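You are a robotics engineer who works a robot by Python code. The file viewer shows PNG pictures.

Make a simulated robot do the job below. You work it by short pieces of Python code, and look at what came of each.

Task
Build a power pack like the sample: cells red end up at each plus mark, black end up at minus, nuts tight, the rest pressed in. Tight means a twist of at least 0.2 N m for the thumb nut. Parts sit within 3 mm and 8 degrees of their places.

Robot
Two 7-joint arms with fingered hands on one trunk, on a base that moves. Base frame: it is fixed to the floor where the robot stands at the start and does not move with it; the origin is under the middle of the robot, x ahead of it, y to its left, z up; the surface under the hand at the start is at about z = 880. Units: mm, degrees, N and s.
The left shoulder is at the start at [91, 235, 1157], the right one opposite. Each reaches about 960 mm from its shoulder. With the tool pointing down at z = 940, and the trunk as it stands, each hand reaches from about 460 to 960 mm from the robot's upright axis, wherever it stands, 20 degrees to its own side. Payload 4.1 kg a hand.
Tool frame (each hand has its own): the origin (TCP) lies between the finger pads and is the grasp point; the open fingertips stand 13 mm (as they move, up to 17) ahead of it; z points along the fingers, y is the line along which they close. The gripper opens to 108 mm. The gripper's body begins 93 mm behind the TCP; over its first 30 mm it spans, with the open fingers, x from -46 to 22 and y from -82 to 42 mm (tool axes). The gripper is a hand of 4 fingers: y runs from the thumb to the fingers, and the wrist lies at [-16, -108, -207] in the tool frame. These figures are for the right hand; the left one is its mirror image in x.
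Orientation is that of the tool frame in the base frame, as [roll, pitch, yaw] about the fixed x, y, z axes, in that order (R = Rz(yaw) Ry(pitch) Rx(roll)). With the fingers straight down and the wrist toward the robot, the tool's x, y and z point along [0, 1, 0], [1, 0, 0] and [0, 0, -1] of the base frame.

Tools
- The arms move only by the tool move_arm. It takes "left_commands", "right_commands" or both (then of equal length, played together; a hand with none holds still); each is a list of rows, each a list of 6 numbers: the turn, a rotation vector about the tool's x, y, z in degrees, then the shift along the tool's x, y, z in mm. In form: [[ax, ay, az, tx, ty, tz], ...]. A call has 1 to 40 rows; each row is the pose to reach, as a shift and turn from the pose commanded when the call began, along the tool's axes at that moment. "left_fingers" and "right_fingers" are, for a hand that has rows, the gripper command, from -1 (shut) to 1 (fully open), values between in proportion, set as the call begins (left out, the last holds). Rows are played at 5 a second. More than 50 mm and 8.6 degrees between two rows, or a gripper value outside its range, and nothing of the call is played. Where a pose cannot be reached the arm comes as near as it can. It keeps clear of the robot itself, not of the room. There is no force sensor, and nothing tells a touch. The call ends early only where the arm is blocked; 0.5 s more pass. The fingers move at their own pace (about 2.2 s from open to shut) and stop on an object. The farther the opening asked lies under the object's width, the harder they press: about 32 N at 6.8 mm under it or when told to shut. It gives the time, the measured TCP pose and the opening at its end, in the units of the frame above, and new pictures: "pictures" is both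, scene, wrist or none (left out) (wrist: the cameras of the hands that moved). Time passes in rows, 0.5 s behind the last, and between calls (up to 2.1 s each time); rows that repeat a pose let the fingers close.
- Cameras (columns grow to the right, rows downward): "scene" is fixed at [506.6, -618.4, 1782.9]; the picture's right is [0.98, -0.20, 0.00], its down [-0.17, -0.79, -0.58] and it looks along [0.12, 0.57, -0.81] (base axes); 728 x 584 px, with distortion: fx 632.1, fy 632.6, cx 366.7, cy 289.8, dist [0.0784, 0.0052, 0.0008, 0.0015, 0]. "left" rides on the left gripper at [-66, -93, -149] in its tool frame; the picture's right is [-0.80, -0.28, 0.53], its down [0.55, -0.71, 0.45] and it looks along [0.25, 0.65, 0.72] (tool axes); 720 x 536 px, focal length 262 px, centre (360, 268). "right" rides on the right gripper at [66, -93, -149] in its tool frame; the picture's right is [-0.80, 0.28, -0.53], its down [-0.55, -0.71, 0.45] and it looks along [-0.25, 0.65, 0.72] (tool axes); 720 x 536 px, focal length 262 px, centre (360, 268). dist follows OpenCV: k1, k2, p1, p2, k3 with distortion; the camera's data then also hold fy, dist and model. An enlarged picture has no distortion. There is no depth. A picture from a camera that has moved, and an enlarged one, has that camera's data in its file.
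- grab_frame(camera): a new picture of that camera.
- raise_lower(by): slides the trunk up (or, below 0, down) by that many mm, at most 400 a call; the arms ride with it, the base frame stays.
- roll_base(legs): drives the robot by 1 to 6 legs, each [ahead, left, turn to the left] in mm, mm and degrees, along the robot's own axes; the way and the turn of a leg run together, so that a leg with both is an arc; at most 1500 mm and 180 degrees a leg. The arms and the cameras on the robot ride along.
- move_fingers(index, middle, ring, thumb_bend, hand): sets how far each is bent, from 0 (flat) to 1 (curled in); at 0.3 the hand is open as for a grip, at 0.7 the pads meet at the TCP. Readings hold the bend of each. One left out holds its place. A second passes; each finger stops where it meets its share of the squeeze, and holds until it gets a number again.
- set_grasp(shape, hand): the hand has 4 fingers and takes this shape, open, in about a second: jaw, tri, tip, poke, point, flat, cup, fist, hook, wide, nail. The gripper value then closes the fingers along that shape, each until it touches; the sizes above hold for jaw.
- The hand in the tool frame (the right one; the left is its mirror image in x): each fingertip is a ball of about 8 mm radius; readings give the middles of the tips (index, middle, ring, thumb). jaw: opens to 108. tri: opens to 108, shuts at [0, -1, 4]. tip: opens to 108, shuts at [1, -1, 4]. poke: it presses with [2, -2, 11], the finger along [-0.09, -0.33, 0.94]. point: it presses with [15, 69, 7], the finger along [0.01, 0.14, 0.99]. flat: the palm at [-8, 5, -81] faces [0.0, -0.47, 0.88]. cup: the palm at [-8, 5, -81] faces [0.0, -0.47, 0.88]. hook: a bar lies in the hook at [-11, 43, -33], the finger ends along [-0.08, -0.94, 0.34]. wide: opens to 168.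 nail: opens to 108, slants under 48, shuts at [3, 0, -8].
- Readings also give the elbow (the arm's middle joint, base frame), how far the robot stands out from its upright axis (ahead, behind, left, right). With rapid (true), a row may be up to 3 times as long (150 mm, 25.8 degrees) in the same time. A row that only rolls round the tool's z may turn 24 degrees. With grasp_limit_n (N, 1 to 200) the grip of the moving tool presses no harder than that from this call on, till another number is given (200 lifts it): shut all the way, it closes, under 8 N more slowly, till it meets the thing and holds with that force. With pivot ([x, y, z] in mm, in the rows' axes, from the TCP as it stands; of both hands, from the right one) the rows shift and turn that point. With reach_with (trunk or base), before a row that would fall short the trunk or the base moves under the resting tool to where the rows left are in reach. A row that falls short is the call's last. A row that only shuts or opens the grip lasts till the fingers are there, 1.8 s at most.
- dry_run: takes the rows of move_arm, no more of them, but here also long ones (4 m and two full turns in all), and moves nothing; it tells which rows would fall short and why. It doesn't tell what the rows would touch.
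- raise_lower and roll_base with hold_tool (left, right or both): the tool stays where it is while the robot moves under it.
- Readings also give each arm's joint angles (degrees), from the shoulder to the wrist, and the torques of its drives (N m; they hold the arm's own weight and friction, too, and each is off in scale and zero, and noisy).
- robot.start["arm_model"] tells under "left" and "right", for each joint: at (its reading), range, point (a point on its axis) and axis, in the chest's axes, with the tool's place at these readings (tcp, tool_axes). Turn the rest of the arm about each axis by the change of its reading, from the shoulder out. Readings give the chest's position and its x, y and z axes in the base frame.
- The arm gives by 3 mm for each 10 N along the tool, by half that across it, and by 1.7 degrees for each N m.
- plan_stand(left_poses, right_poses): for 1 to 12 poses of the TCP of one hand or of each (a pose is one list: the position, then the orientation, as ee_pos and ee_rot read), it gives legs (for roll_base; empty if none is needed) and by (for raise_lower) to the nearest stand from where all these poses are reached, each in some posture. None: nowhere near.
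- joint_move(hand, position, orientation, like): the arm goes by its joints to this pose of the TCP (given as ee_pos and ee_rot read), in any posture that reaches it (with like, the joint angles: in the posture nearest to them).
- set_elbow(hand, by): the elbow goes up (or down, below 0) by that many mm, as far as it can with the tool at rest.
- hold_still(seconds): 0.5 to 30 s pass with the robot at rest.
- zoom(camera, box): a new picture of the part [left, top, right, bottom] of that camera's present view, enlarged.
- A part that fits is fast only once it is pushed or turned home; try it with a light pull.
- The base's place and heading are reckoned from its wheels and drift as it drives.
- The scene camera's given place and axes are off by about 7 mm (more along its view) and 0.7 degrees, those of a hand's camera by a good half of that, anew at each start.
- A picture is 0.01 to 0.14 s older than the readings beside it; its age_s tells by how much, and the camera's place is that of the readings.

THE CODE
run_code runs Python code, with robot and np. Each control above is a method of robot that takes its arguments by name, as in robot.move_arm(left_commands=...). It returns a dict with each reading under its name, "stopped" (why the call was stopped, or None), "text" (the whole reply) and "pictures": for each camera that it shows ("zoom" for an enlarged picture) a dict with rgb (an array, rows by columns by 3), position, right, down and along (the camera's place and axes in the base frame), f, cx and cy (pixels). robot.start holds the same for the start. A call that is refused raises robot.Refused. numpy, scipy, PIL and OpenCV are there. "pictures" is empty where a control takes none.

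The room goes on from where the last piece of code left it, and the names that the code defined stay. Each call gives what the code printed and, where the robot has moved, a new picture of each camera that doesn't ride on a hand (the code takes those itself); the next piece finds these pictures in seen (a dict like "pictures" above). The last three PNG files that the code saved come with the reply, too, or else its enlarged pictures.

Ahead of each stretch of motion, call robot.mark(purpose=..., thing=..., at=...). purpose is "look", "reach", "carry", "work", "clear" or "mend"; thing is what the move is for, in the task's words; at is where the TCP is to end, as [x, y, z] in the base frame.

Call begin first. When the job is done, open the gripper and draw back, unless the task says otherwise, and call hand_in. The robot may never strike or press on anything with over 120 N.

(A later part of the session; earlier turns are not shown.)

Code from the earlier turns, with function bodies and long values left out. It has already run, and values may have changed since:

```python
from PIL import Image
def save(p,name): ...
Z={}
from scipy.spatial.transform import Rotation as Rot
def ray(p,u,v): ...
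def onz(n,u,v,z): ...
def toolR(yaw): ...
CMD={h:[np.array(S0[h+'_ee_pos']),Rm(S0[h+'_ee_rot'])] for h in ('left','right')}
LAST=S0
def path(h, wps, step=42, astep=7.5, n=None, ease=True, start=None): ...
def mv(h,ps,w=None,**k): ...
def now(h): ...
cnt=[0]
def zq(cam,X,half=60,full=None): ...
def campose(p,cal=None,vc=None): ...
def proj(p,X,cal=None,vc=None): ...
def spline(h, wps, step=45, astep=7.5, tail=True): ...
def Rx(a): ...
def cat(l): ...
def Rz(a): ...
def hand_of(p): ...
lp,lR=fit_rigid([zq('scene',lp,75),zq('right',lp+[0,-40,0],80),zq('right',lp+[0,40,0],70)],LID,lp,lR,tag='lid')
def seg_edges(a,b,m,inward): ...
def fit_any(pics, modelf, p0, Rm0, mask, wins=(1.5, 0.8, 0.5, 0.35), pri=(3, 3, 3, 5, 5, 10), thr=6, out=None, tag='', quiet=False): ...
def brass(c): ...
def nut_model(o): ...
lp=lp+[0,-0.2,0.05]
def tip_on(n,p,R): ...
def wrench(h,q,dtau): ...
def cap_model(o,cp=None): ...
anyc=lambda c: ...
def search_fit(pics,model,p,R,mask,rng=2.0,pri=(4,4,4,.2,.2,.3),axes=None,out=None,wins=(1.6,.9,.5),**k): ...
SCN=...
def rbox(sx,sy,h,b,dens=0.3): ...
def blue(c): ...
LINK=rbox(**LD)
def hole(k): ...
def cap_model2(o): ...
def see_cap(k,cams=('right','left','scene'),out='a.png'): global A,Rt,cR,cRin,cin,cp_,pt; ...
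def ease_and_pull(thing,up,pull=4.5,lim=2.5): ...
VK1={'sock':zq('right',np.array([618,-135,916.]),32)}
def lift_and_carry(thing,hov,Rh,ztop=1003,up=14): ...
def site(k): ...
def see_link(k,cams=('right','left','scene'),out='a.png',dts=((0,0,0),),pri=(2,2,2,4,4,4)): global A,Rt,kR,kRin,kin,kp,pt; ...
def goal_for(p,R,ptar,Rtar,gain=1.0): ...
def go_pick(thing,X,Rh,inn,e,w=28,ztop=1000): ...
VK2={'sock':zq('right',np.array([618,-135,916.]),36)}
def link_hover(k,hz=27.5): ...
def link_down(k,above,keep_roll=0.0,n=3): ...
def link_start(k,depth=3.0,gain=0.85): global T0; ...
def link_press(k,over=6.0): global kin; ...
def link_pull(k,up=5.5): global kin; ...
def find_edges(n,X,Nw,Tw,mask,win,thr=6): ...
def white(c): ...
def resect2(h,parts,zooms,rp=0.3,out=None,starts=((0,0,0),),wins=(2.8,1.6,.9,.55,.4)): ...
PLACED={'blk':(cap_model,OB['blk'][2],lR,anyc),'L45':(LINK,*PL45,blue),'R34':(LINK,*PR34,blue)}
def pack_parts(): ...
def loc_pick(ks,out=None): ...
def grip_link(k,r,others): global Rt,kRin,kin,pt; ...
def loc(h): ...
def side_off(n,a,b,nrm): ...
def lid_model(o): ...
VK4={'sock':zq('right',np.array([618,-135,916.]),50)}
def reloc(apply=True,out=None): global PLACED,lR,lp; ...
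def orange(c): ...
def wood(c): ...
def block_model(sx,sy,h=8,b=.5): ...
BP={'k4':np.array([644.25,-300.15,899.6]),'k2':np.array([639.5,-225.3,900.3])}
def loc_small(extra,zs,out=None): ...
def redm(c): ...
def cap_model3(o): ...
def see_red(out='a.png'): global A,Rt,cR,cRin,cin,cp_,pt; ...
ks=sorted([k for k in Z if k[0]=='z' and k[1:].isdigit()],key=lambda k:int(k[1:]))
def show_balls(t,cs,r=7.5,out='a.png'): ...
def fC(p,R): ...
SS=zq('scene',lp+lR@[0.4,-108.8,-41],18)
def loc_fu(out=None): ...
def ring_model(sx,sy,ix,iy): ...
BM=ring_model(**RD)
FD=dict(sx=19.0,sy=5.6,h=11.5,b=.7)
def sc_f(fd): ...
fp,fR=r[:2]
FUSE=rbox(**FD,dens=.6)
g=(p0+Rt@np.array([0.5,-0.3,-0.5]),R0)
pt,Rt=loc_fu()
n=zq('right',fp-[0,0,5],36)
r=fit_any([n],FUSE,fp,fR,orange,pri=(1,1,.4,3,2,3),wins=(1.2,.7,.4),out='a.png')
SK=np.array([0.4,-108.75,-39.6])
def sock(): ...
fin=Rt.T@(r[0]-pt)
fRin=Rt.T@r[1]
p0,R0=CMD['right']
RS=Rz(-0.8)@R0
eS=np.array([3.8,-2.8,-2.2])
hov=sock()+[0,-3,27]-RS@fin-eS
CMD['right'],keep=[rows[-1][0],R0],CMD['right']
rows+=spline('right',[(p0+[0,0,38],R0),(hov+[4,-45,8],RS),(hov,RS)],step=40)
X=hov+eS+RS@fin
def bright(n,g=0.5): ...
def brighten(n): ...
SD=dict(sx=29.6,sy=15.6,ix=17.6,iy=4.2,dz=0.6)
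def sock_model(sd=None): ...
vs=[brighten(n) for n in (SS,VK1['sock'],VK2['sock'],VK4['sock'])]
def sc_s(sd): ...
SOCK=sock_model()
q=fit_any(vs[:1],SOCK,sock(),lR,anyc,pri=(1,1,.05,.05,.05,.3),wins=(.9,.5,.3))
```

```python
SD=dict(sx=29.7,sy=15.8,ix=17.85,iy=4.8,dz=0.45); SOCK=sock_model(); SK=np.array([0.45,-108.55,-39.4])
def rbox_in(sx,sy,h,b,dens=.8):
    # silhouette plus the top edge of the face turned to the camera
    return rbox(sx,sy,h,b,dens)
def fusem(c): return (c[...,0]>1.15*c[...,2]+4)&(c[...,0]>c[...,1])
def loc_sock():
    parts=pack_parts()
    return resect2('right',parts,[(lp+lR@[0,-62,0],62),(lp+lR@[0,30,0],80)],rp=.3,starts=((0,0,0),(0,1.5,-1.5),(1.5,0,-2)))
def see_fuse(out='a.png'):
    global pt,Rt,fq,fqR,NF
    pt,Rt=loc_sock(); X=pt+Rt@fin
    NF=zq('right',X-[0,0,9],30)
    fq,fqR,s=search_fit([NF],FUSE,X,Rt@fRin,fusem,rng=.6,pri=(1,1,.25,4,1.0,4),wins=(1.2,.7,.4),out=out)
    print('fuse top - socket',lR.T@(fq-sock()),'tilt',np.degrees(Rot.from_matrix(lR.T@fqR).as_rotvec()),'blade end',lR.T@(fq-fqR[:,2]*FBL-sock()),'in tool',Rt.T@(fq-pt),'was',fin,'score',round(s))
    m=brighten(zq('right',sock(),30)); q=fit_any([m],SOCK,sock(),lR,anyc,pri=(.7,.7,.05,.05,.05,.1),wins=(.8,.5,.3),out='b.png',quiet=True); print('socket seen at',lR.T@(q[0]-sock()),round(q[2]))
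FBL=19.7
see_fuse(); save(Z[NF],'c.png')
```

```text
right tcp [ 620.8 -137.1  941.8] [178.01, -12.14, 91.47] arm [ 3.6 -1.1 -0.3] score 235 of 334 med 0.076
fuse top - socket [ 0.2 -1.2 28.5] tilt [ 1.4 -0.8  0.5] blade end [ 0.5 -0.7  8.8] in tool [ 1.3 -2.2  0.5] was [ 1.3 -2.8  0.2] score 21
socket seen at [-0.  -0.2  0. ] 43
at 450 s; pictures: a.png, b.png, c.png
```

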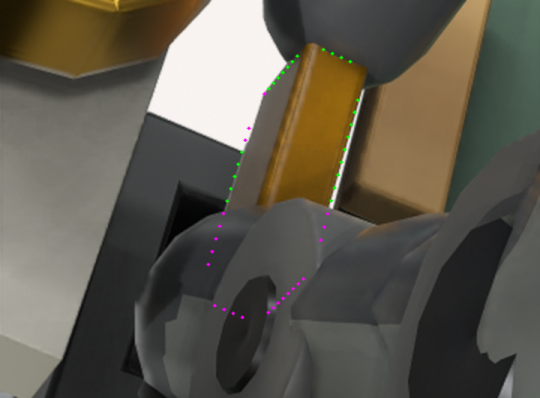

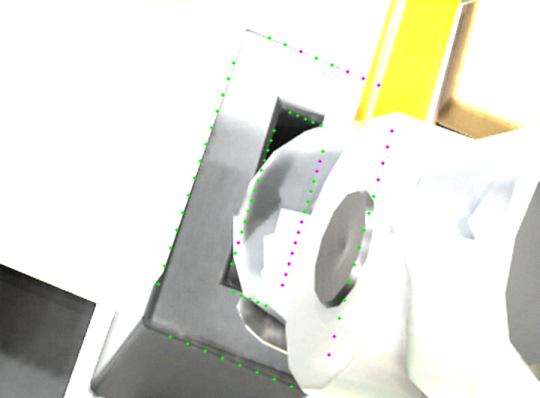

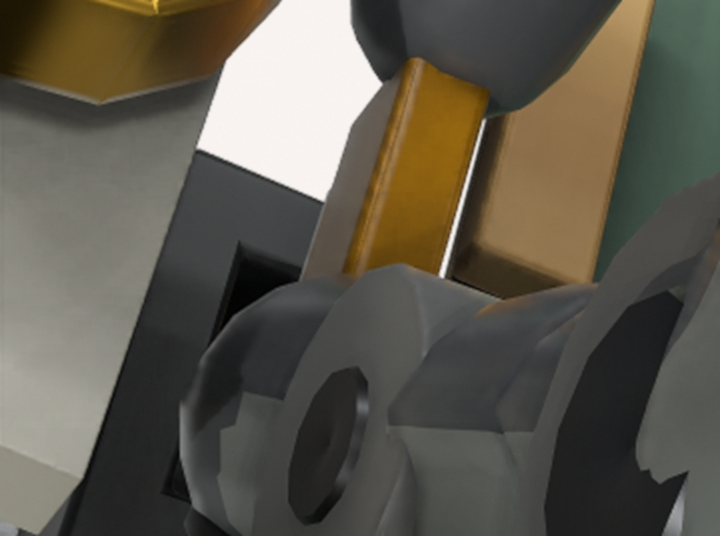

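```python
fin=Rt.T@(fq-pt); fRin=Rt.T@fqR
Rtar=lR@Rot.from_rotvec(np.radians([0.4,-0.5,0.2])).as_matrix()
g=goal_for(fq,fqR,sock()+lR@[0,-0.15,2.2]+Rtar[:,2]*FBL,Rtar)
robot.mark(purpose='carry',thing='fuse',at=g[0].tolist())
mv('right',path('right',[g],n=3))
see_fuse(); save(Z[NF],'c.png'); T0=np.array(LAST['right_joint torques'])
```

```text
right t 451.4 pos [ 619.5 -133.9  937.5] err [2.8 1.1 2. ] rot [177.6, -11.1, 91.0] rerr [0.22, -0.21, -0.17] w 17.6 tips [[1.5, 16.3, 3.9], [-9.8, -2.2, -63.2], [-27.6, -4.9, -71.5], [0.0, -13.9, 2.6]]
right tcp [ 621.3 -137.2  934. ] [177.86, -11.1, 91.05] arm [ 4.6 -2.2 -1.5] score 216 of 309 med 0.085
fuse top - socket [ 0.5 -1.4 21. ] tilt [ 0.1 -1.  -0.5] blade end [ 0.9 -1.3  1.3] in tool [ 1.4 -2.5  0.2] was [ 1.3 -2.2  0.5] score 20
socket seen at [ 0.1  0.3 -0. ] 34
at 451 s; pictures: scene, a.png, b.png, c.png
```

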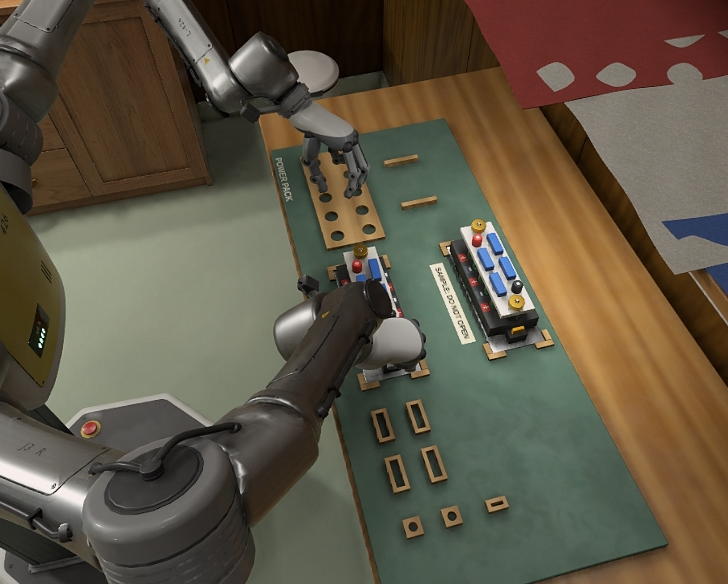

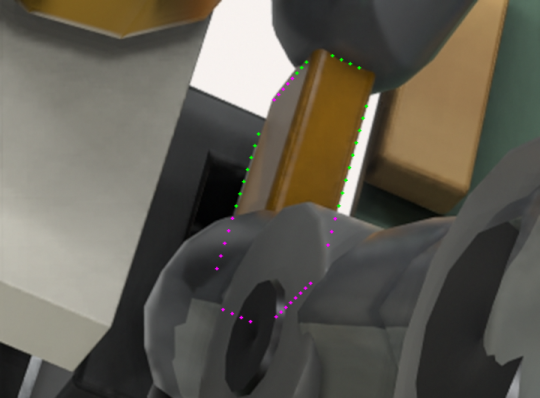

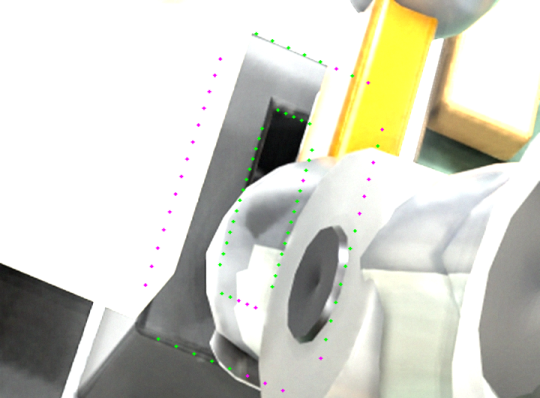

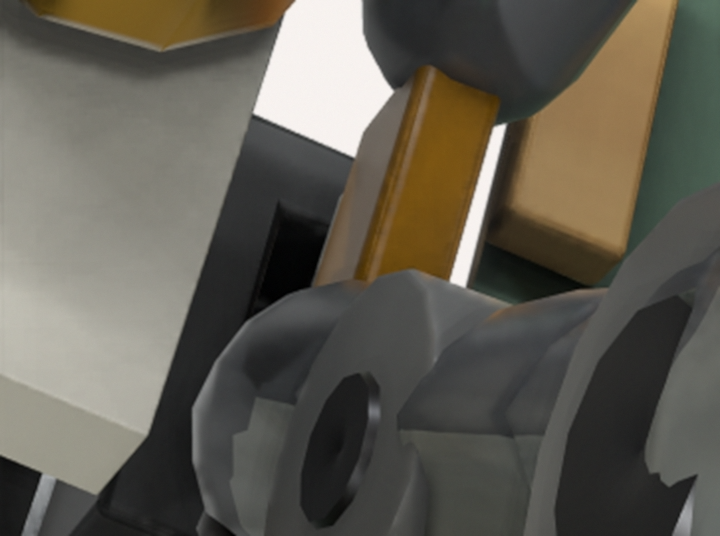

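```python
m=zq('right',sock()+lR@[7,0,4],12); Image.fromarray(bright(m,.6)).save('a.png')
o,d=ray(Z[NF],340,197); o_=fqR.T@(o-fq); d_=fqR.T@d
for z in (-15,-16,-17,-18,-19,-20): print(z,o_+d_*(z-o_[2])/d_[2])
for uv in ((278,203),(253,312),(325,220)): print('slot',lR.T@(onz(NF,*uv,sock()[2])-sock()))
save(Z[zq('scene',fp-[0,0,12],16)],'b.png'); FB='z%d'%cnt[0]
```

```text
-15 [  7.3   1.7 -15. ]
-16 [  7.9   1.5 -16. ]
-17 [  8.5   1.3 -17. ]
-18 [  9.    1.1 -18. ]
-19 [  9.6   0.8 -19. ]
-20 [ 10.2   0.6 -20. ]
slot [9.5 2.8 0. ]
slot [ 1.5  2.3 -0. ]
slot [ 9.7 -0.5  0. ]
at 451 s; pictures: a.png, b.png
```

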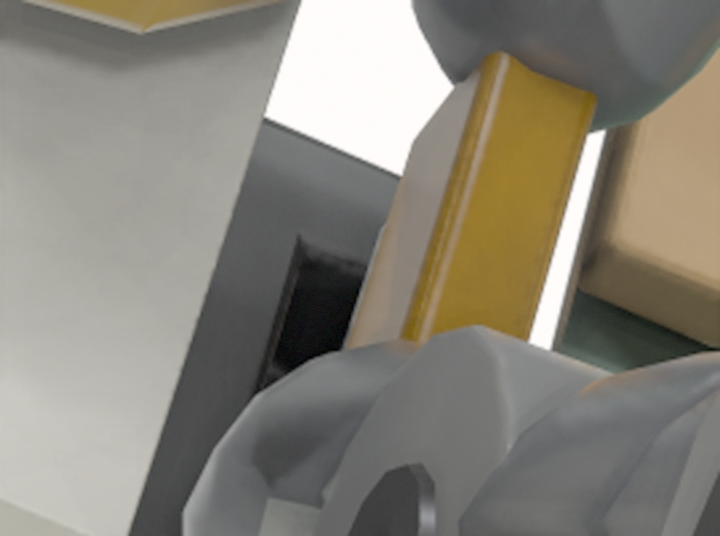

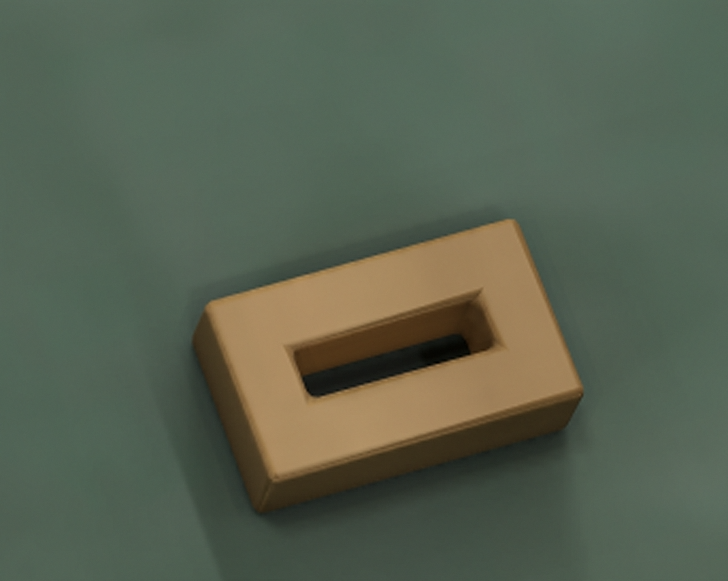

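```python
fin=Rt.T@(fq-pt); fRin=Rt.T@fqR
p0,R0=CMD['right']; d=lR@np.array([-0.7,1.35,-3.8])
robot.mark(purpose='carry',thing='fuse',at=(p0+d).tolist())
mv('right',[(p0+d*[1,1,0],R0),(p0+d*[1,1,.3],R0),(p0+d*[1,1,.65],R0),(p0+d,R0)])
see_fuse(); save(Z[NF],'c.png'); wrench('right',LAST['right_joint angles'],np.array(LAST['right_joint torques'])-T0)
```

```text
right t 452.7 pos [ 617.7 -134.   933.8] err [ 1.8 -0.3  2. ] rot [177.5, -11.0, 91.1] rerr [0.12, -0.31, -0.08] w 17.1 tips [[1.5, 16.3, 3.9], [-9.8, -2.2, -63.2], [-27.6, -4.9, -71.5], [0.5, -14.8, 2.9]]
right tcp [ 619.6 -135.9  931.1] [177.82, -11.07, 91.06] arm [ 3.7 -2.3 -0.6] score 218 of 310 med 0.083
fuse top - socket [-0.8 -0.2 17.8] tilt [ 1.7 -1.5  0.3] blade end [-0.3  0.4 -1.9] in tool [ 1.2 -2.2  0.5] was [ 1.4 -2.5  0.2] score 24
socket seen at [ 0.2  0.2 -0. ] 23
hand exerts F [ 0.5  0.1 -2.1] T [0.02, 0.0, 0.06] +- 0.11 res [0.18, -0.43, 0.05, 0.07, -0.0, 0.02, -0.0]
at 453 s; pictures: scene, a.png, b.png, c.png
```

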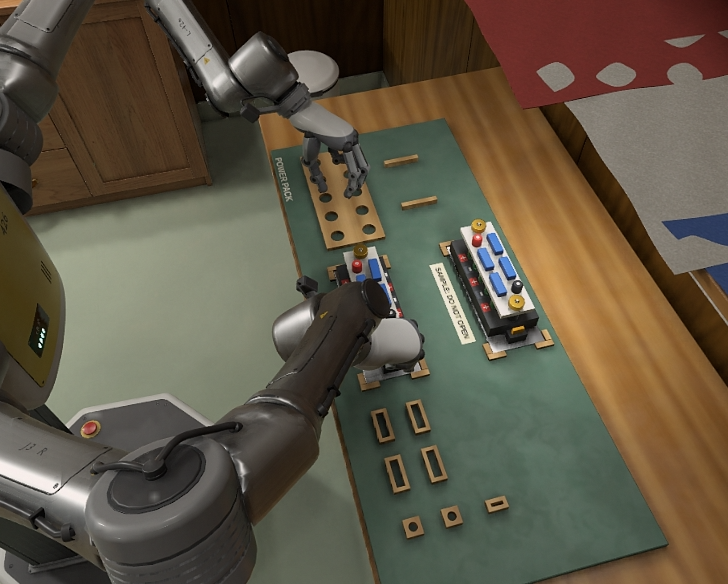

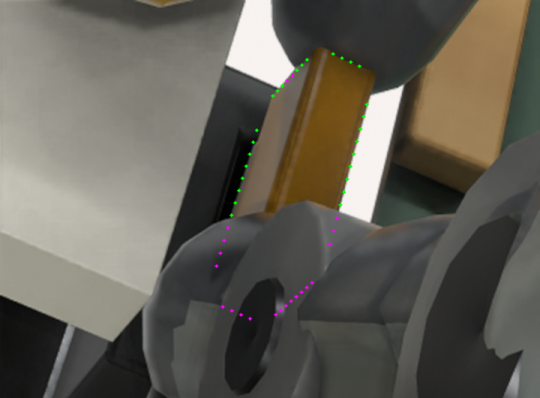

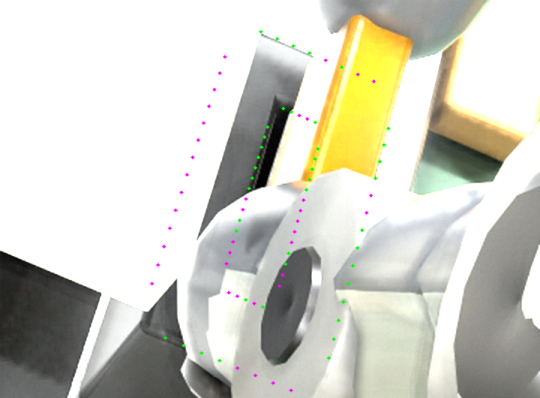

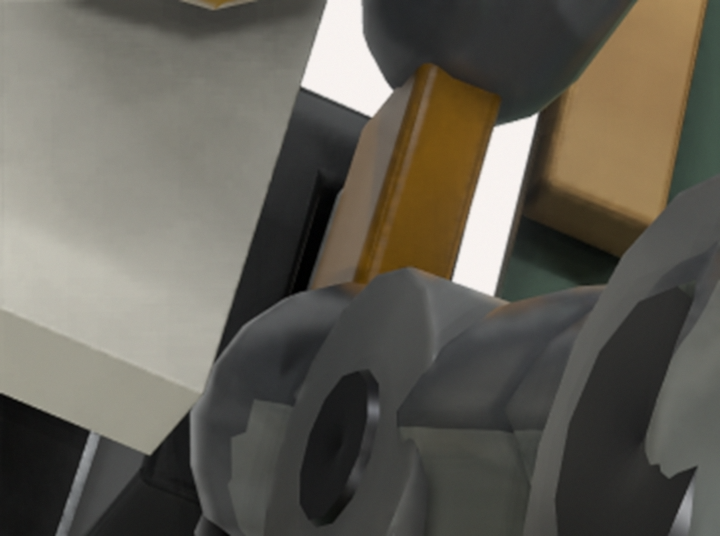

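```python
p0,R0=CMD['right']; d=lR@np.array([0.5,0.1,-3.5])
robot.mark(purpose='carry',thing='fuse',at=(p0+d).tolist())
mv('right',[(p0+d*[1,1,.5],R0),(p0+d,R0)])
see_fuse(); save(Z[NF],'c.png'); wrench('right',LAST['right_joint angles'],np.array(LAST['right_joint torques'])-T0)
```

```text
right t 453.6 pos [ 618.4 -133.2  931.9] err [2.  0.3 3.6] rot [177.5, -11.0, 91.1] rerr [0.12, -0.31, -0.08] w 17.6 tips [[1.5, 16.3, 3.9], [-9.8, -2.2, -63.2], [-27.6, -4.9, -71.5], [0.1, -13.7, 3.1]]
right tcp [ 619.6 -135.1  928.2] [177.82, -11.14, 91.04] arm [ 3.2 -1.5 -0. ] score 211 of 297 med 0.079
fuse top - socket [-0.2  0.8 15.2] tilt [-2.5 -1.5 -0.5] blade end [ 0.4 -0.1 -4.5] in tool [ 1.4 -1.6  0.2] was [ 1.4 -2.5  0.2] score 26
socket seen at [ 0.1 -0.5  0. ] 22
hand exerts F [ 0.1  0.2 -4.4] T [-0.02, 0.01, 0.02] +- 0.11 res [-0.07, 0.39, -0.06, 0.36, -0.02, -0.02, 0.0]
at 454 s; pictures: scene, a.png, b.png, c.png
```

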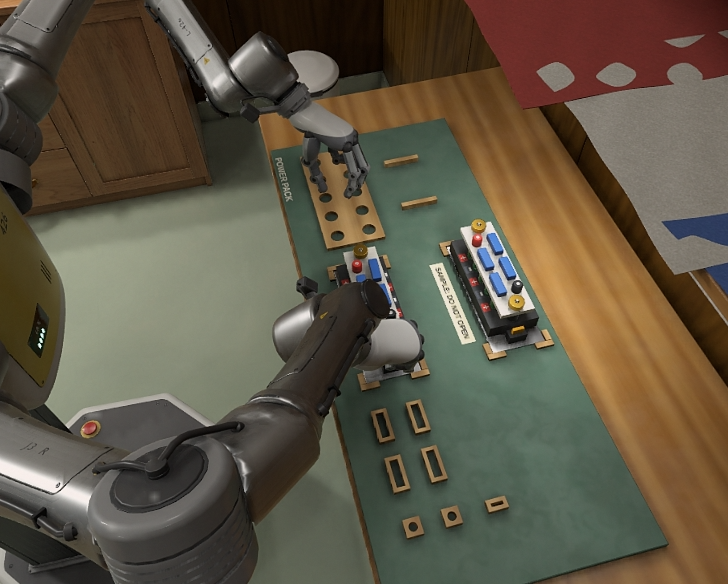

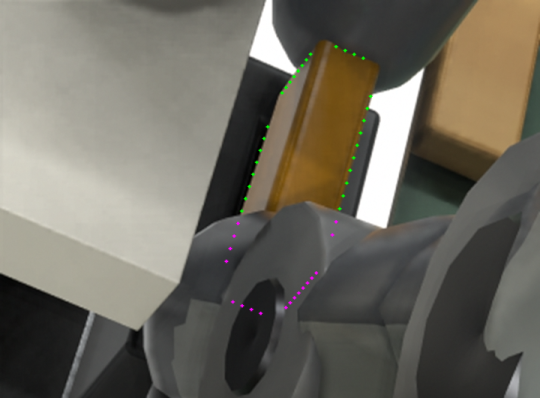

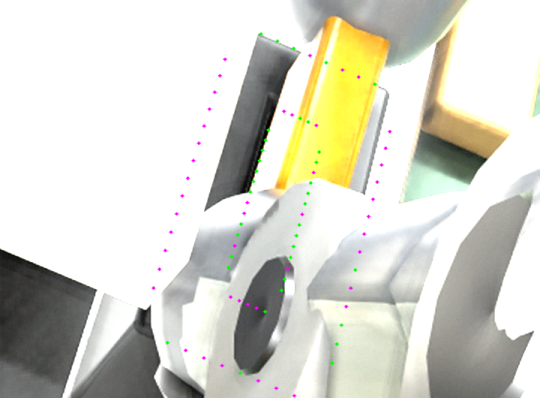

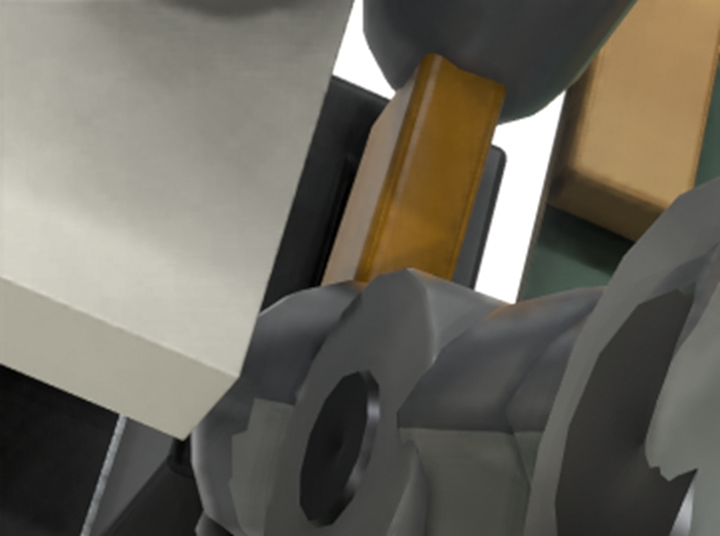

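```python
p0,R0=CMD['right']; d=lR@np.array([0.1,-0.9,-6.8])
robot.mark(purpose='work',thing='fuse',at=(p0+d).tolist())
mv('right',[(p0+d*[min(1,5*f+.5),min(1,5*f+.5),f],R0) for f in (0,.15,.4,.6,.8,1)],w=0,grasp_limit_n=22)
fin=Rt.T@(fq-pt)+[0,0,-.6]; fRin=Rt.T@lR
see_fuse(); save(Z[NF],'c.png'); wrench('right',LAST['right_joint angles'],np.array(LAST['right_joint torques'])-T0)
```

```text
right t 455.3 pos [ 618.6 -134.4  925. ] err [ 2.1 -0.   3.5] rot [177.4, -11.2, 91.0] rerr [0.32, -0.41, -0.2] w 16.5 tips [[1.5, 16.3, 3.9], [-8.6, -2.1, -64.1], [-27.6, -4.9, -71.5], [0.4, -13.0, 2.0]]
right tcp [ 620.1 -136.3  922.7] [177.64, -11.22, 91.05] arm [ 3.6 -2.   1.3] score 202 of 283 med 0.075
fuse top - socket [ 0.2 -0.6 10.6] tilt [ 1.8 -0.3 -0.8] blade end [ 0.3  0.  -9.1] in tool [ 1.5 -1.7 -0.7] was [ 1.4 -1.6 -0.4] score 23
socket seen at [ 0.   0.1 -0. ] 23
hand exerts F [ 0.3  0.1 -7.1] T [-0.02, 0.01, 0.01] +- 0.11 res [-0.12, 0.43, -0.05, 0.26, -0.01, -0.02, 0.0]
at 455 s; pictures: scene, a.png, b.png, c.png
```

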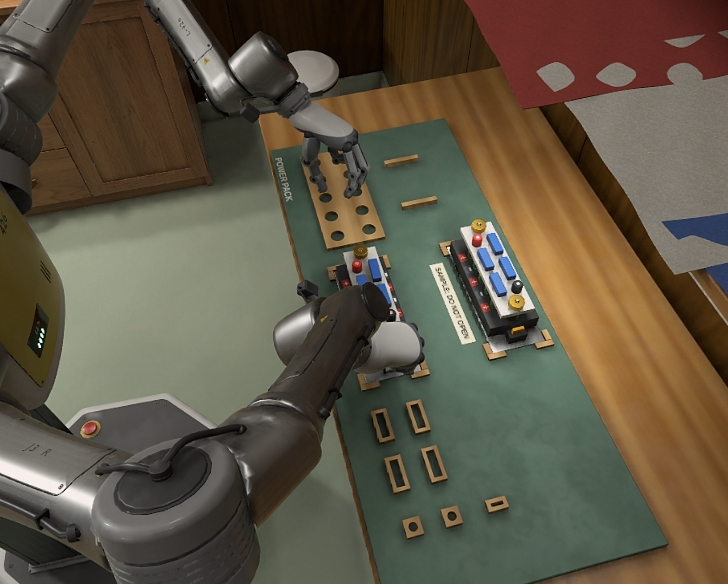

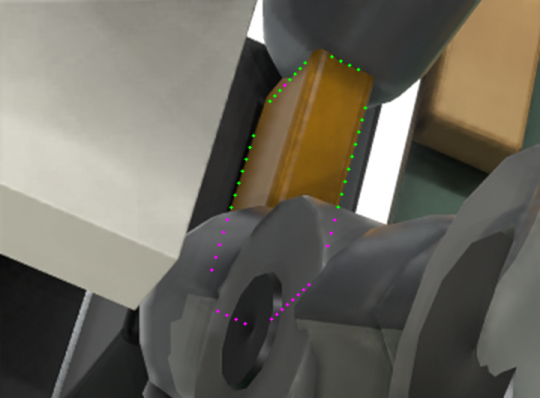

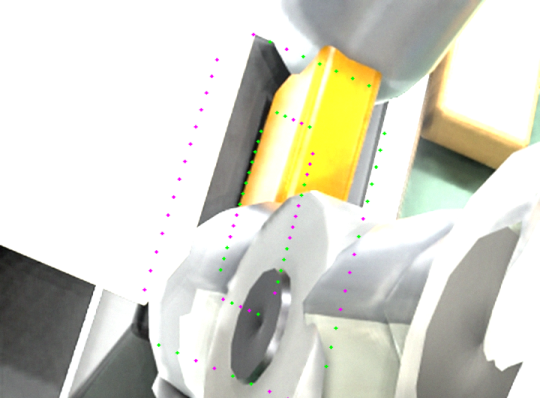

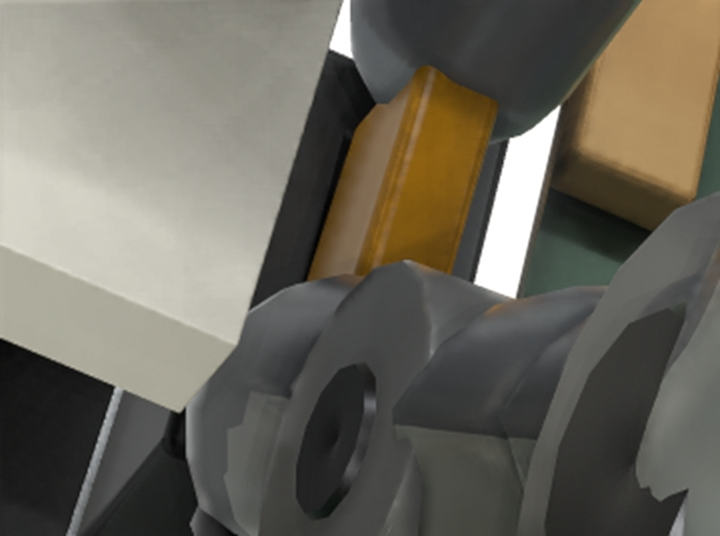

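```python
p0,R0=CMD['right']; d=-lR[:,2]*2.2
robot.mark(purpose='work',thing='fuse',at=(p0+d).tolist())
mv('right',[(p0+d*.5,R0),(p0+d,R0)])
fin=Rt.T@(fq-pt); fRin=Rt.T@fqR
see_fuse(); wrench('right',LAST['right_joint angles'],np.array(LAST['right_joint torques'])-T0); save(Z[NF],'b.png'); fq_home=fq.copy(); NH=NF
ease_and_pull('fuse',4.3,pull=6.0)
pt,Rt=loc_sock(); fin=Rt.T@(fq_home-pt)
see_fuse(); save(Z[NF],'c.png'); wrench('right',LAST['right_joint angles'],np.array(LAST['right_joint torques'])-T0)
```

```text
right t 456.2 pos [ 618.8 -134.4  924.8] err [ 2.3 -0.1  5.5] rot [177.2, -11.3, 91.1] rerr [0.43, -0.6, -0.14] w 16.4 tips [[0.9, 14.8, 4.3], [-8.6, -2.1, -64.1], [-27.6, -4.9, -71.5], [0.4, -13.0, 2.0]]
right tcp [ 620.2 -136.4  922.6] [177.44, -11.21, 91.09] arm [ 3.7 -2.   3.4] score 203 of 284 med 0.075
fuse top - socket [-0.  -0.6 10.8] tilt [ 1.8 -0.5 -0.8] blade end [ 0.1  0.  -8.9] in tool [ 1.6 -1.9 -1. ] was [ 1.5 -1.7 -0.7] score 23
socket seen at [ 0.1  0.  -0. ] 24
hand exerts F [  0.9   0.2 -12.6] T [-0.01, 0.0, -0.03] +- 0.11 res [0.23, 0.13, -0.16, 0.06, -0.0, -0.02, 0.0]
right t 457.1 pos [ 618.7 -134.6  925. ] err [ 2.2 -0.2  1.4] rot [177.7, -11.1, 90.9] rerr [0.22, -0.12, -0.25] w 16.4 tips [[0.9, 14.8, 4.3], [-8.6, -2.1, -64.1], [-27.6, -4.9, -71.5], [0.4, -13.0, 2.0]]
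right t 458.6 pos [ 619.3 -135.2  930.2] err [ 2.8 -0.8  0.6] rot [177.6, -11.0, 91.0] rerr [0.12, -0.22, -0.17] w 17.4 tips [[0.3, 16.4, 4.1], [-9.0, -4.3, -58.8], [-26.7, -6.4, -67.2], [-0.2, -14.3, 3.1]]
right tcp [ 620.4 -137.1  926.9] [177.82, -11.08, 91.07] arm [ 3.9 -2.7 -2.6] score 206 of 291 med 0.079
right tcp [ 620.4 -137.1  926.9] [177.82, -11.08, 91.07] arm [ 3.9 -2.7 -2.6] score 205 of 291 med 0.08
fuse top - socket [ 0.8 -0.7 11.1] tilt [ 2.5 -0.8  0.2] blade end [ 1.1  0.1 -8.5] in tool [ 1.5 -1.4  3. ] was [ 1.5 -2.3  3.4] score 26
socket seen at [-0. -0.  0.] 29
hand exerts F [-1.1 -0.5  2.3] T [0.02, 0.02, 0.08] +- 0.11 res [-0.17, -0.19, 0.21, 0.72, -0.04, 0.03, 0.0]
at 459 s; pictures: scene, a.png, b.png, c.png
```

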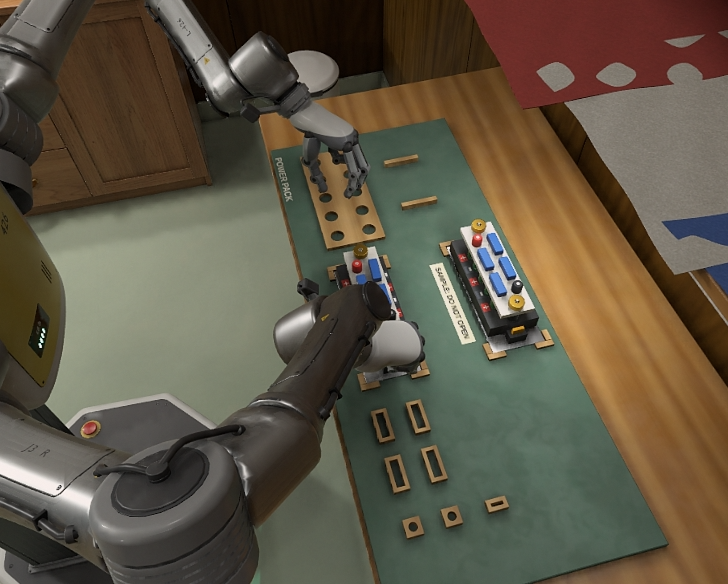

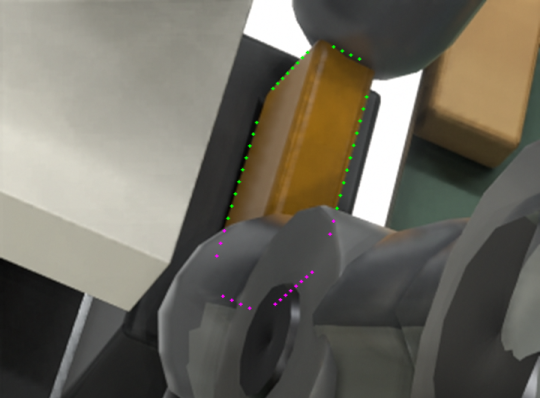

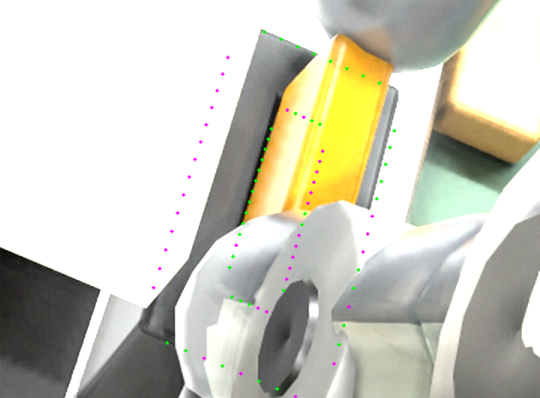

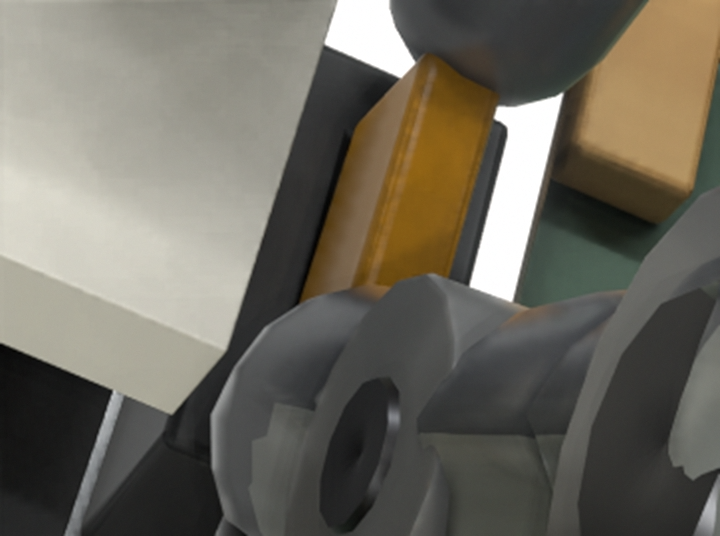

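```python
p0,R0=CMD['right']; up=-R0[:,2]
endR=(np.array([590,-290,1030.]),Rx(4)@toolR(0))
robot.mark(purpose='clear',thing='fuse',at=endR[0].tolist())
mv('right',[(p0+up*1,R0),(p0+up*6+[0,-1,0],R0),(p0+up*18+[0,-5,0],R0),(p0+up*34+[0,-16,0],R0)],w=30,grasp_limit_n=200)
mv('right',spline('right',[(p0+[-5,-70,70],R0),endR],step=36),w=108)
print(LAST['right_joint angles'])
save(robot.grab_frame(camera='right')['pictures']['right'],'c.png')
F1=zq('scene',sock()+[0,0,4],20); F2=zq('scene',np.array([828.5,-121,917.]),20)
Image.fromarray(np.hstack([Z[F1]['rgb'],Z[F2]['rgb']])).save('a.png')
F3=zq('scene',lp+[0,-15,-10],80); F4=zq('scene',lp+[211,13,-10],80)
Image.fromarray(np.hstack([Z[F3]['rgb'],Z[F4]['rgb']])).save('b.png')
```

```text
right t 460.0 pos [ 617.2 -155.9  963.9] err [1.8 1.  1. ] rot [177.6, -11.1, 91.0] rerr [0.22, -0.21, -0.17] w 30.3 tips [[0.4, 22.4, 4.2], [-8.7, -3.8, -54.8], [-26.9, -6.7, -60.1], [0.0, -22.4, 2.5]]
right t 462.6 pos [ 592.5 -289.2 1029.8] err [ 2.5  0.8 -0.2] rot [179.9, -4.0, 89.9] rerr [-0.0, -0.1, -0.11] w 102.6 tips [[0.5, 60.2, 3.9], [-7.9, -3.8, -50.6], [-26.9, -6.7, -60.1], [-7.0, -60.9, 2.2]]
[116.2, 85.2, -112.8, 110.3, -94.0, 47.9, -127.0]
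at 463 s; pictures: scene, c.png, a.png, b.png
```

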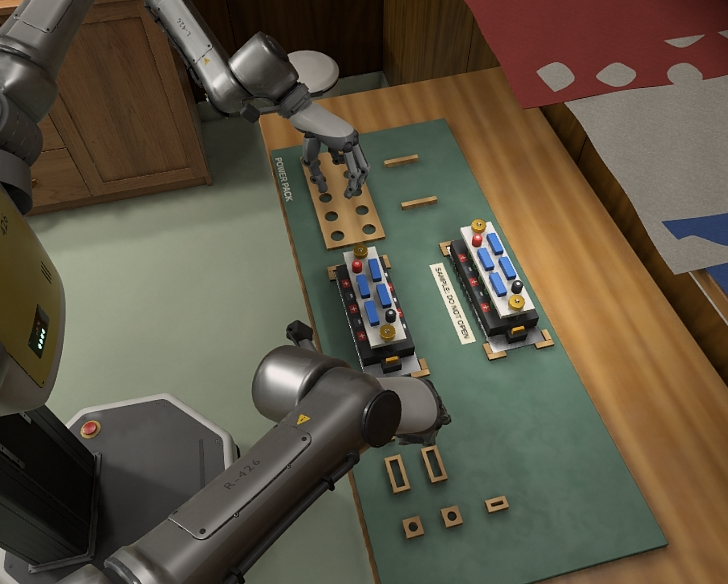

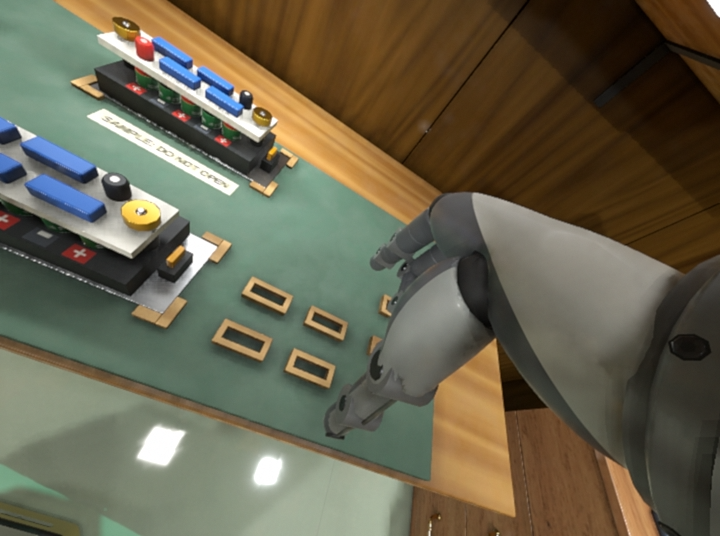

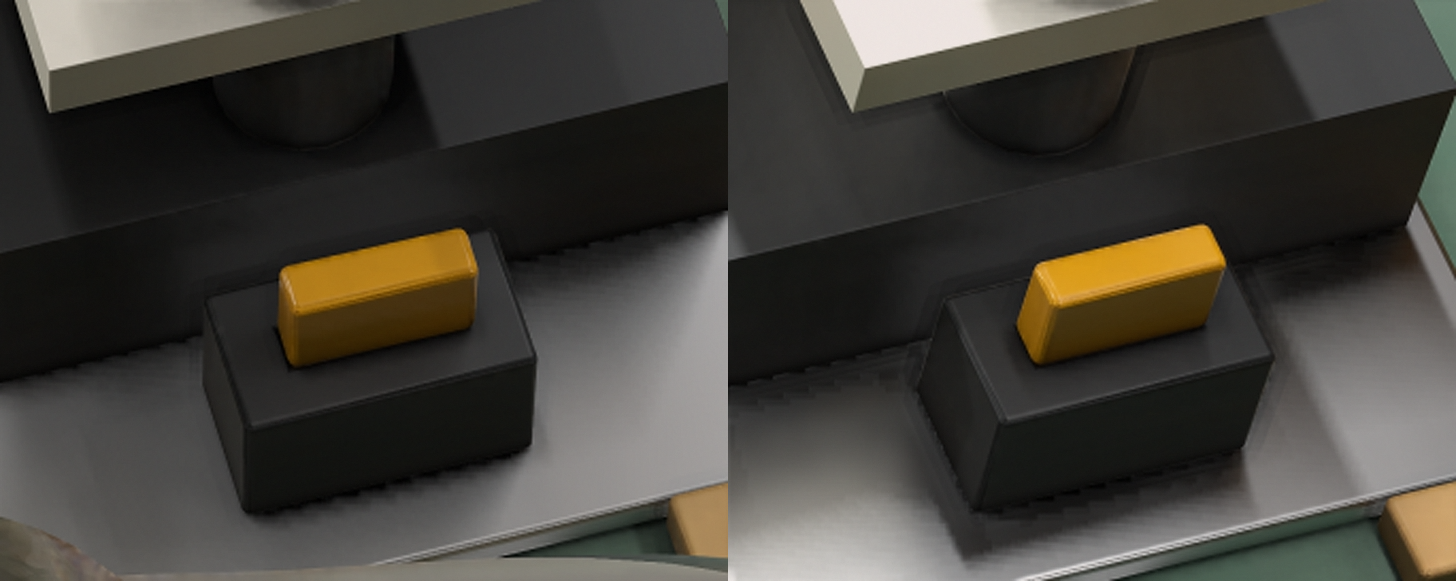

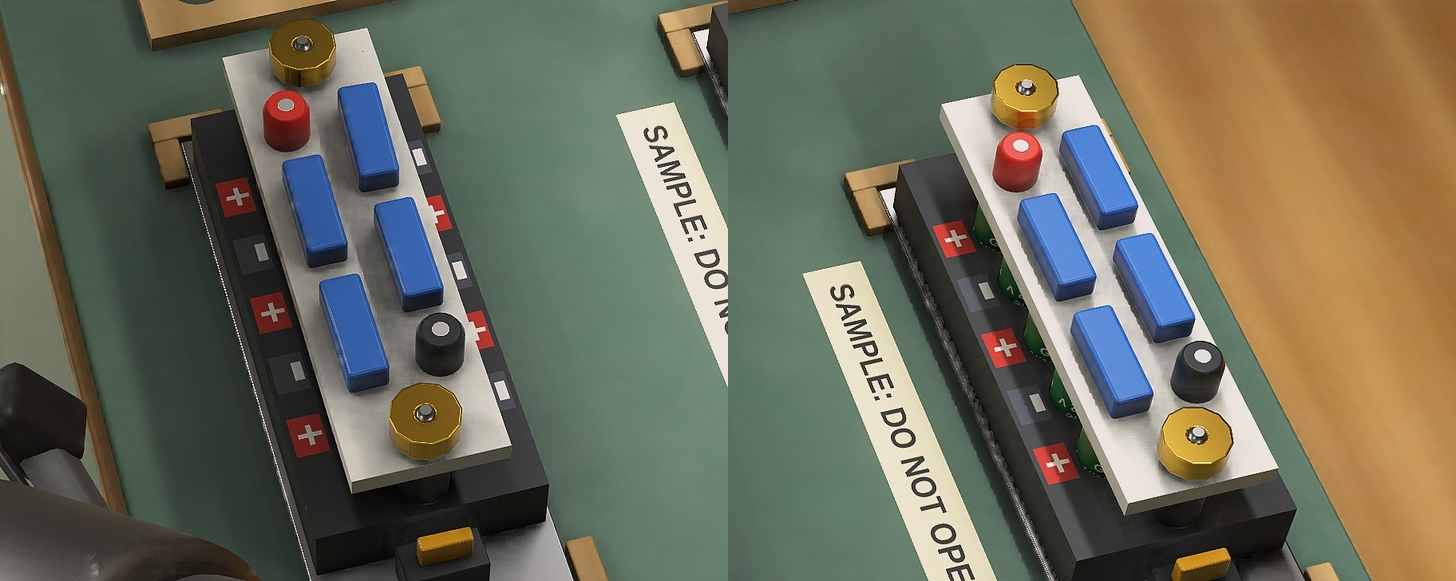

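```python
pt,Rt=resect2('right',pack_parts()+[(BM,p,lR,wood) for p in BP.values()],[(lp+lR@[0,-62,0],65),(BP['k1'],50),(BP['k4'],35)],rp=.3,starts=((0,0,0),(0,1.5,-1.5),(1.5,0,-2))); loc('left')
def rep(nm,pics,model,X,mask,ref,R=None,out=None):
    pics=[n for n in pics if n]
    p,Rr,s=fit_any(pics,model,X,lR if R is None else R,mask,pri=(1.5,1.5,1.5,2,2,3),wins=(1.3,.8,.45),quiet=True,out=out)
    print(nm,'offset',lR.T@(p-ref),'turn',np.degrees(Rot.from_matrix(lR.T@Rr).as_rotvec()),'score',round(s)); return p
rep('fuse',[F1,zq('right',sock()+[0,0,5],22)],FUSE,sock()+[0,0,12],fusem,sock(),out='a.png')
for k in ('L45','R34','L23','R12'):
    X=site(k)+12.5*lR[:,2]; rep(k,[zq(c,X-[0,0,5],hf) for c,hf in (('scene',28),('left',32),('right',65))],LINK,X,blue,site(k),R=PLACED[k][2])
for k,hh in (('blk','R5'),('red','L1')):
    X=hole(hh)+17.8*lR[:,2]; rep(k,[zq(c,X-[0,0,7],hf) for c,hf in (('scene',20),('left',25),('right',35))],cap_model,X,anyc,hole(hh))
def nut_fit(pics,X,out=None):
    pics=[n for n in pics if n]
    best=max((fit_any(pics,nut_model,X,lR@Rz(a),brass,quiet=True,wins=(1.3,.7,.4),pri=(.7,.7,.7,.2,.2,10)) for a in range(0,30,6)),key=lambda t:t[2])
    p,R,s=fit_any(pics,nut_model,best[0],best[1],brass,wins=(.5,.35),pri=(.7,.7,.7,.2,.2,10),quiet=True,out=out)
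    return 'above lid',round(float((p-lp)@lR[:,2]),2),'phase',round(Rot.from_matrix(R).as_euler('xyz',degrees=True)[2]%30,1),'tip',[tip_on(n,p,R) for n in pics],round(s)
XA=hole('A')+14.2*lR[:,2]; XB=hole('B')+14.2*lR[:,2]
print('A',nut_fit([zq('scene',XA-[0,0,4],18),zq('left',XA-[0,0,5],25)],XA,'b.png'))
print('B',nut_fit([zq('scene',XB-[0,0,4],18),zq('right',XB-[0,0,5],30)],XB,'c.png'))
old=[k for k in ks if Z[k]['cam']=='left' and 1150<int(k[1:])<1215 and abs(Z[k]['f']-2096)<40 and 60<proj(Z[k],XA)[0]<660 and 60<proj(Z[k],XA)[1]<480]
print(old[:3]); 
if old: print('A before',nut_fit(old[:1],XA))
```

```text
right tcp [ 593.7 -292.9 1027.9] [-179.93, -4.08, 89.9] arm [ 3.7 -2.9 -2.1] score 223 of 350 med 0.083
left tcp [590.7 188.4 985.2] [173.82, 13.46, 64.36] arm [ 0.7 -1.6  0.2] score 274 of 348 med 0.059
fuse offset [ 0.9 -0.4 11.7] turn [ 1.3  0.2 -0.7] score 92
L45 offset [ 0.5 -0.4 12.5] turn [-0.1  0.9  0.1] score 100
R34 offset [ 0.5 -0.3 12.5] turn [-0.1  0.8 -0.2] score 96
L23 offset [ 0.4 -0.5 12.4] turn [-0.2  0.6 -1.1] score 72
R12 offset [ 0.4 -0.4 12.4] turn [-0.2  0.5 -3.2] score 72
blk offset [ 0.5 -0.5 17.9] turn [ 0.1 -0.  -0.4] score 161
red offset [ 0.2 -0.5 17.7] turn [ 0.4 -0.   1.3] score 119
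A ('above lid', 13.93, 'phase', np.float64(13.2), 'tip', [2.25, 2.5], 127)
B ('above lid', 14.0, 'phase', np.float64(19.1), 'tip', [2.25, 2.4], 106)
['z1157', 'z1163', 'z1171']
A before ('above lid', 13.86, 'phase', np.float64(12.9), 'tip', [2.0], 26)
at 463 s; pictures: a.png, b.png, c.png
```

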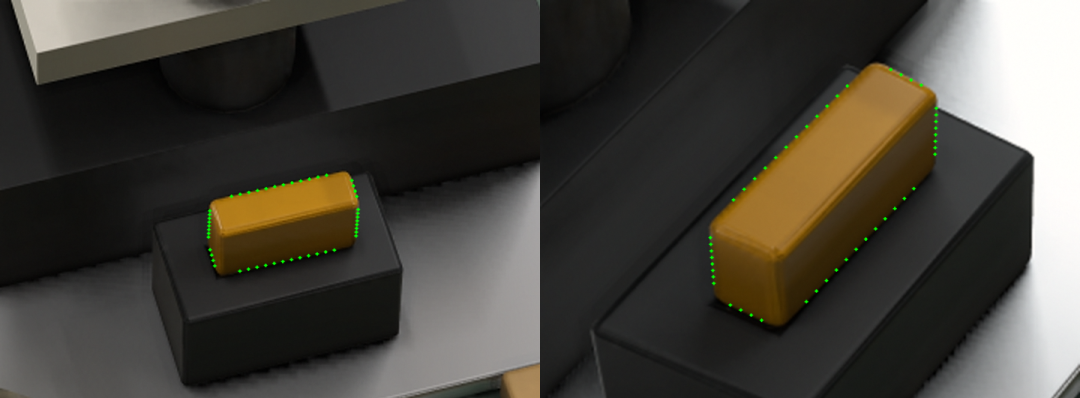

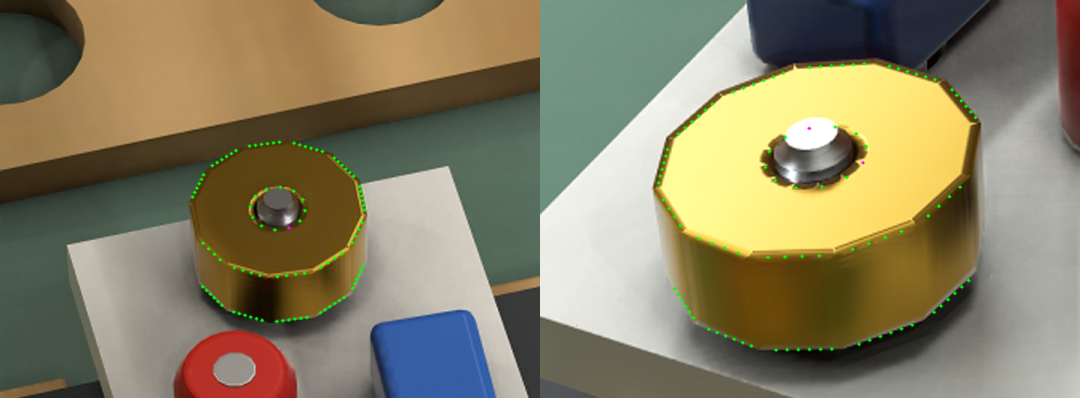

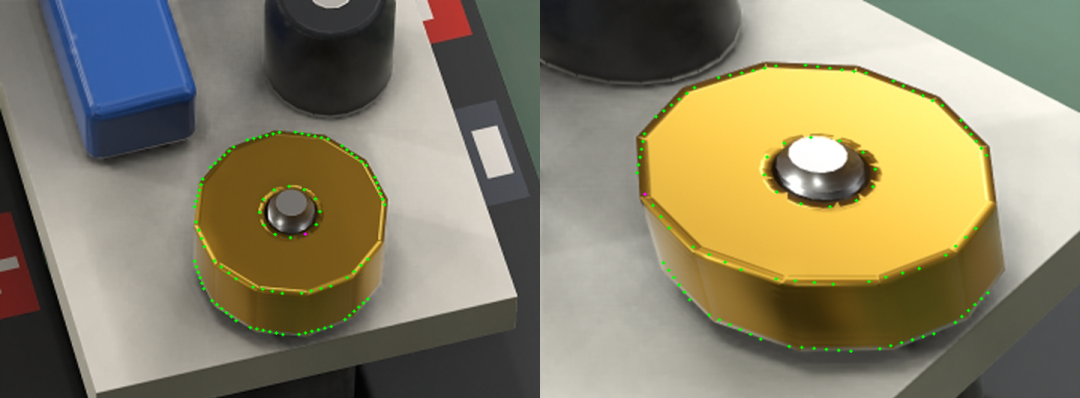

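```python
ks=sorted([k for k in Z if k[0]=='z' and k[1:].isdigit()],key=lambda k:int(k[1:]))
i0=int(SCN['pack'][1:]); print('pack picture',i0)
def ph1(n,X):
    best=max((fit_any([n],nut_model,X,lR@Rz(a),brass,quiet=True,wins=(1.3,.7,.4),pri=(1,1,.4,.2,.2,10)) for a in range(0,30,5)),key=lambda t:t[2])
    return round(Rot.from_matrix(best[1]).as_euler('xyz',degrees=True)[2]%30,1),round(best[2])
for k in ks:
    i=int(k[1:])
    if i0-26<=i<=i0+60:
        u=proj(Z[k],XB)
        if 120<u[0]<600 and 100<u[1]<440 and Z[k]['f']>1200 and np.linalg.norm(campose(Z[k])[0]-XB)<1100:
            extra=np.round(Rot.from_matrix(hand_of(Z[k])[1]).as_euler('xyz',degrees=True)[2]-90) if Z[k]['cam']=='right' else ''
            print(k,Z[k]['cam'],round(Z[k]['f']),extra,ph1(k,XB))
```

```text
pack picture 1290
z1264 right 2923 20.0 (np.float64(9.4), 64)
z1265 left 3769  (np.float64(5.7), 75)
z1270 right 2923 -46.0 (np.float64(0.6), 24)
z1271 left 3692  (np.float64(29.4), 19)
z1272 right 2923 -46.0 (np.float64(3.4), 27)
z1273 right 2923 -68.0 (np.float64(14.3), 30)
z1274 right 2923 -93.0 (np.float64(16.1), 40)
z1275 right 2923 -117.0 (np.float64(25.5), 34)
z1276 right 2923 -139.0 (np.float64(5.7), 31)
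z1277 right 2923 -160.0 (np.float64(9.6), 20)
z1282 right 2945 -5.0 (np.float64(17.2), 66)
z1283 left 3769  (np.float64(17.4), 75)
z1284 right 2923 -33.0 (np.float64(13.2), 33)
z1285 right 2923 -53.0 (np.float64(27.8), 31)
z1290 scene 2687  (np.float64(27.0), 58)
at 463 s; pictures: none, as the robot has not moved
```

```python
nb=[zq('scene',XB-[0,0,4],18),zq('right',XB-[0,0,5],30),zq('left',XB-[0,0,5],20)]
for n in nb:
    res=[fit_any([n],nut_model,XB+[0.5,-0.4,0],lR@Rz(a),brass,quiet=True,wins=(1.0,.6,.35),pri=(1,1,.4,.2,.2,.01)) for a in range(0,30,2)]
    print(Z[n]['cam'],[(round(Rot.from_matrix(q[1]).as_euler('xyz',degrees=True)[2]%30),round(q[2])) for q in res])
for k in ks:
    i=int(k[1:])
    if i>i0:
        u=proj(Z[k],XB)
        if 90<u[0]<630 and 90<u[1]<450 and Z[k]['f']>1200 and np.linalg.norm(campose(Z[k])[0]-XB)<1100 and (i%3==0 or Z[k]['cam']=='scene'):
            q=ph1(k,XB+[0.3,-0.3,0])
            if q[1]>45: print(k,Z[k]['cam'],round(Z[k]['f']),q)
save(Z[nb[0]],'a.png')
```

```text
scene [(3, 54), (5, 57), (7, 56), (9, 56), (11, 53), (13, 52), (15, 54), (17, 55), (19, 57), (21, 59), (23, 56), (25, 63), (27, 67), (29, 66), (1, 66)]
right [(3, 55), (5, 57), (7, 53), (9, 55), (11, 51), (13, 54), (15, 53), (17, 56), (19, 52), (21, 53), (23, 52), (25, 66), (27, 71), (29, 66), (1, 53)]
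left [(3, 51), (5, 50), (7, 53), (9, 49), (11, 50), (13, 50), (15, 51), (17, 50), (19, 51), (21, 52), (23, 58), (25, 52), (27, 55), (29, 54), (1, 54)]
z1467 right 1253 (np.float64(26.4), 66)
z1473 right 1253 (np.float64(27.6), 58)
z1571 scene 3068 (np.float64(26.5), 57)
z1613 scene 3068 (np.float64(27.6), 58)
z1678 scene 3068 (np.float64(27.3), 60)
z1710 right 1509 (np.float64(28.2), 60)
z1716 right 1520 (np.float64(28.7), 57)
z1728 right 1509 (np.float64(27.7), 55)
z1734 right 1520 (np.float64(24.9), 51)
z1740 scene 2876 (np.float64(27.3), 52)
z1765 scene 10099 (np.float64(27.3), 65)
at 463 s; pictures: a.png
```

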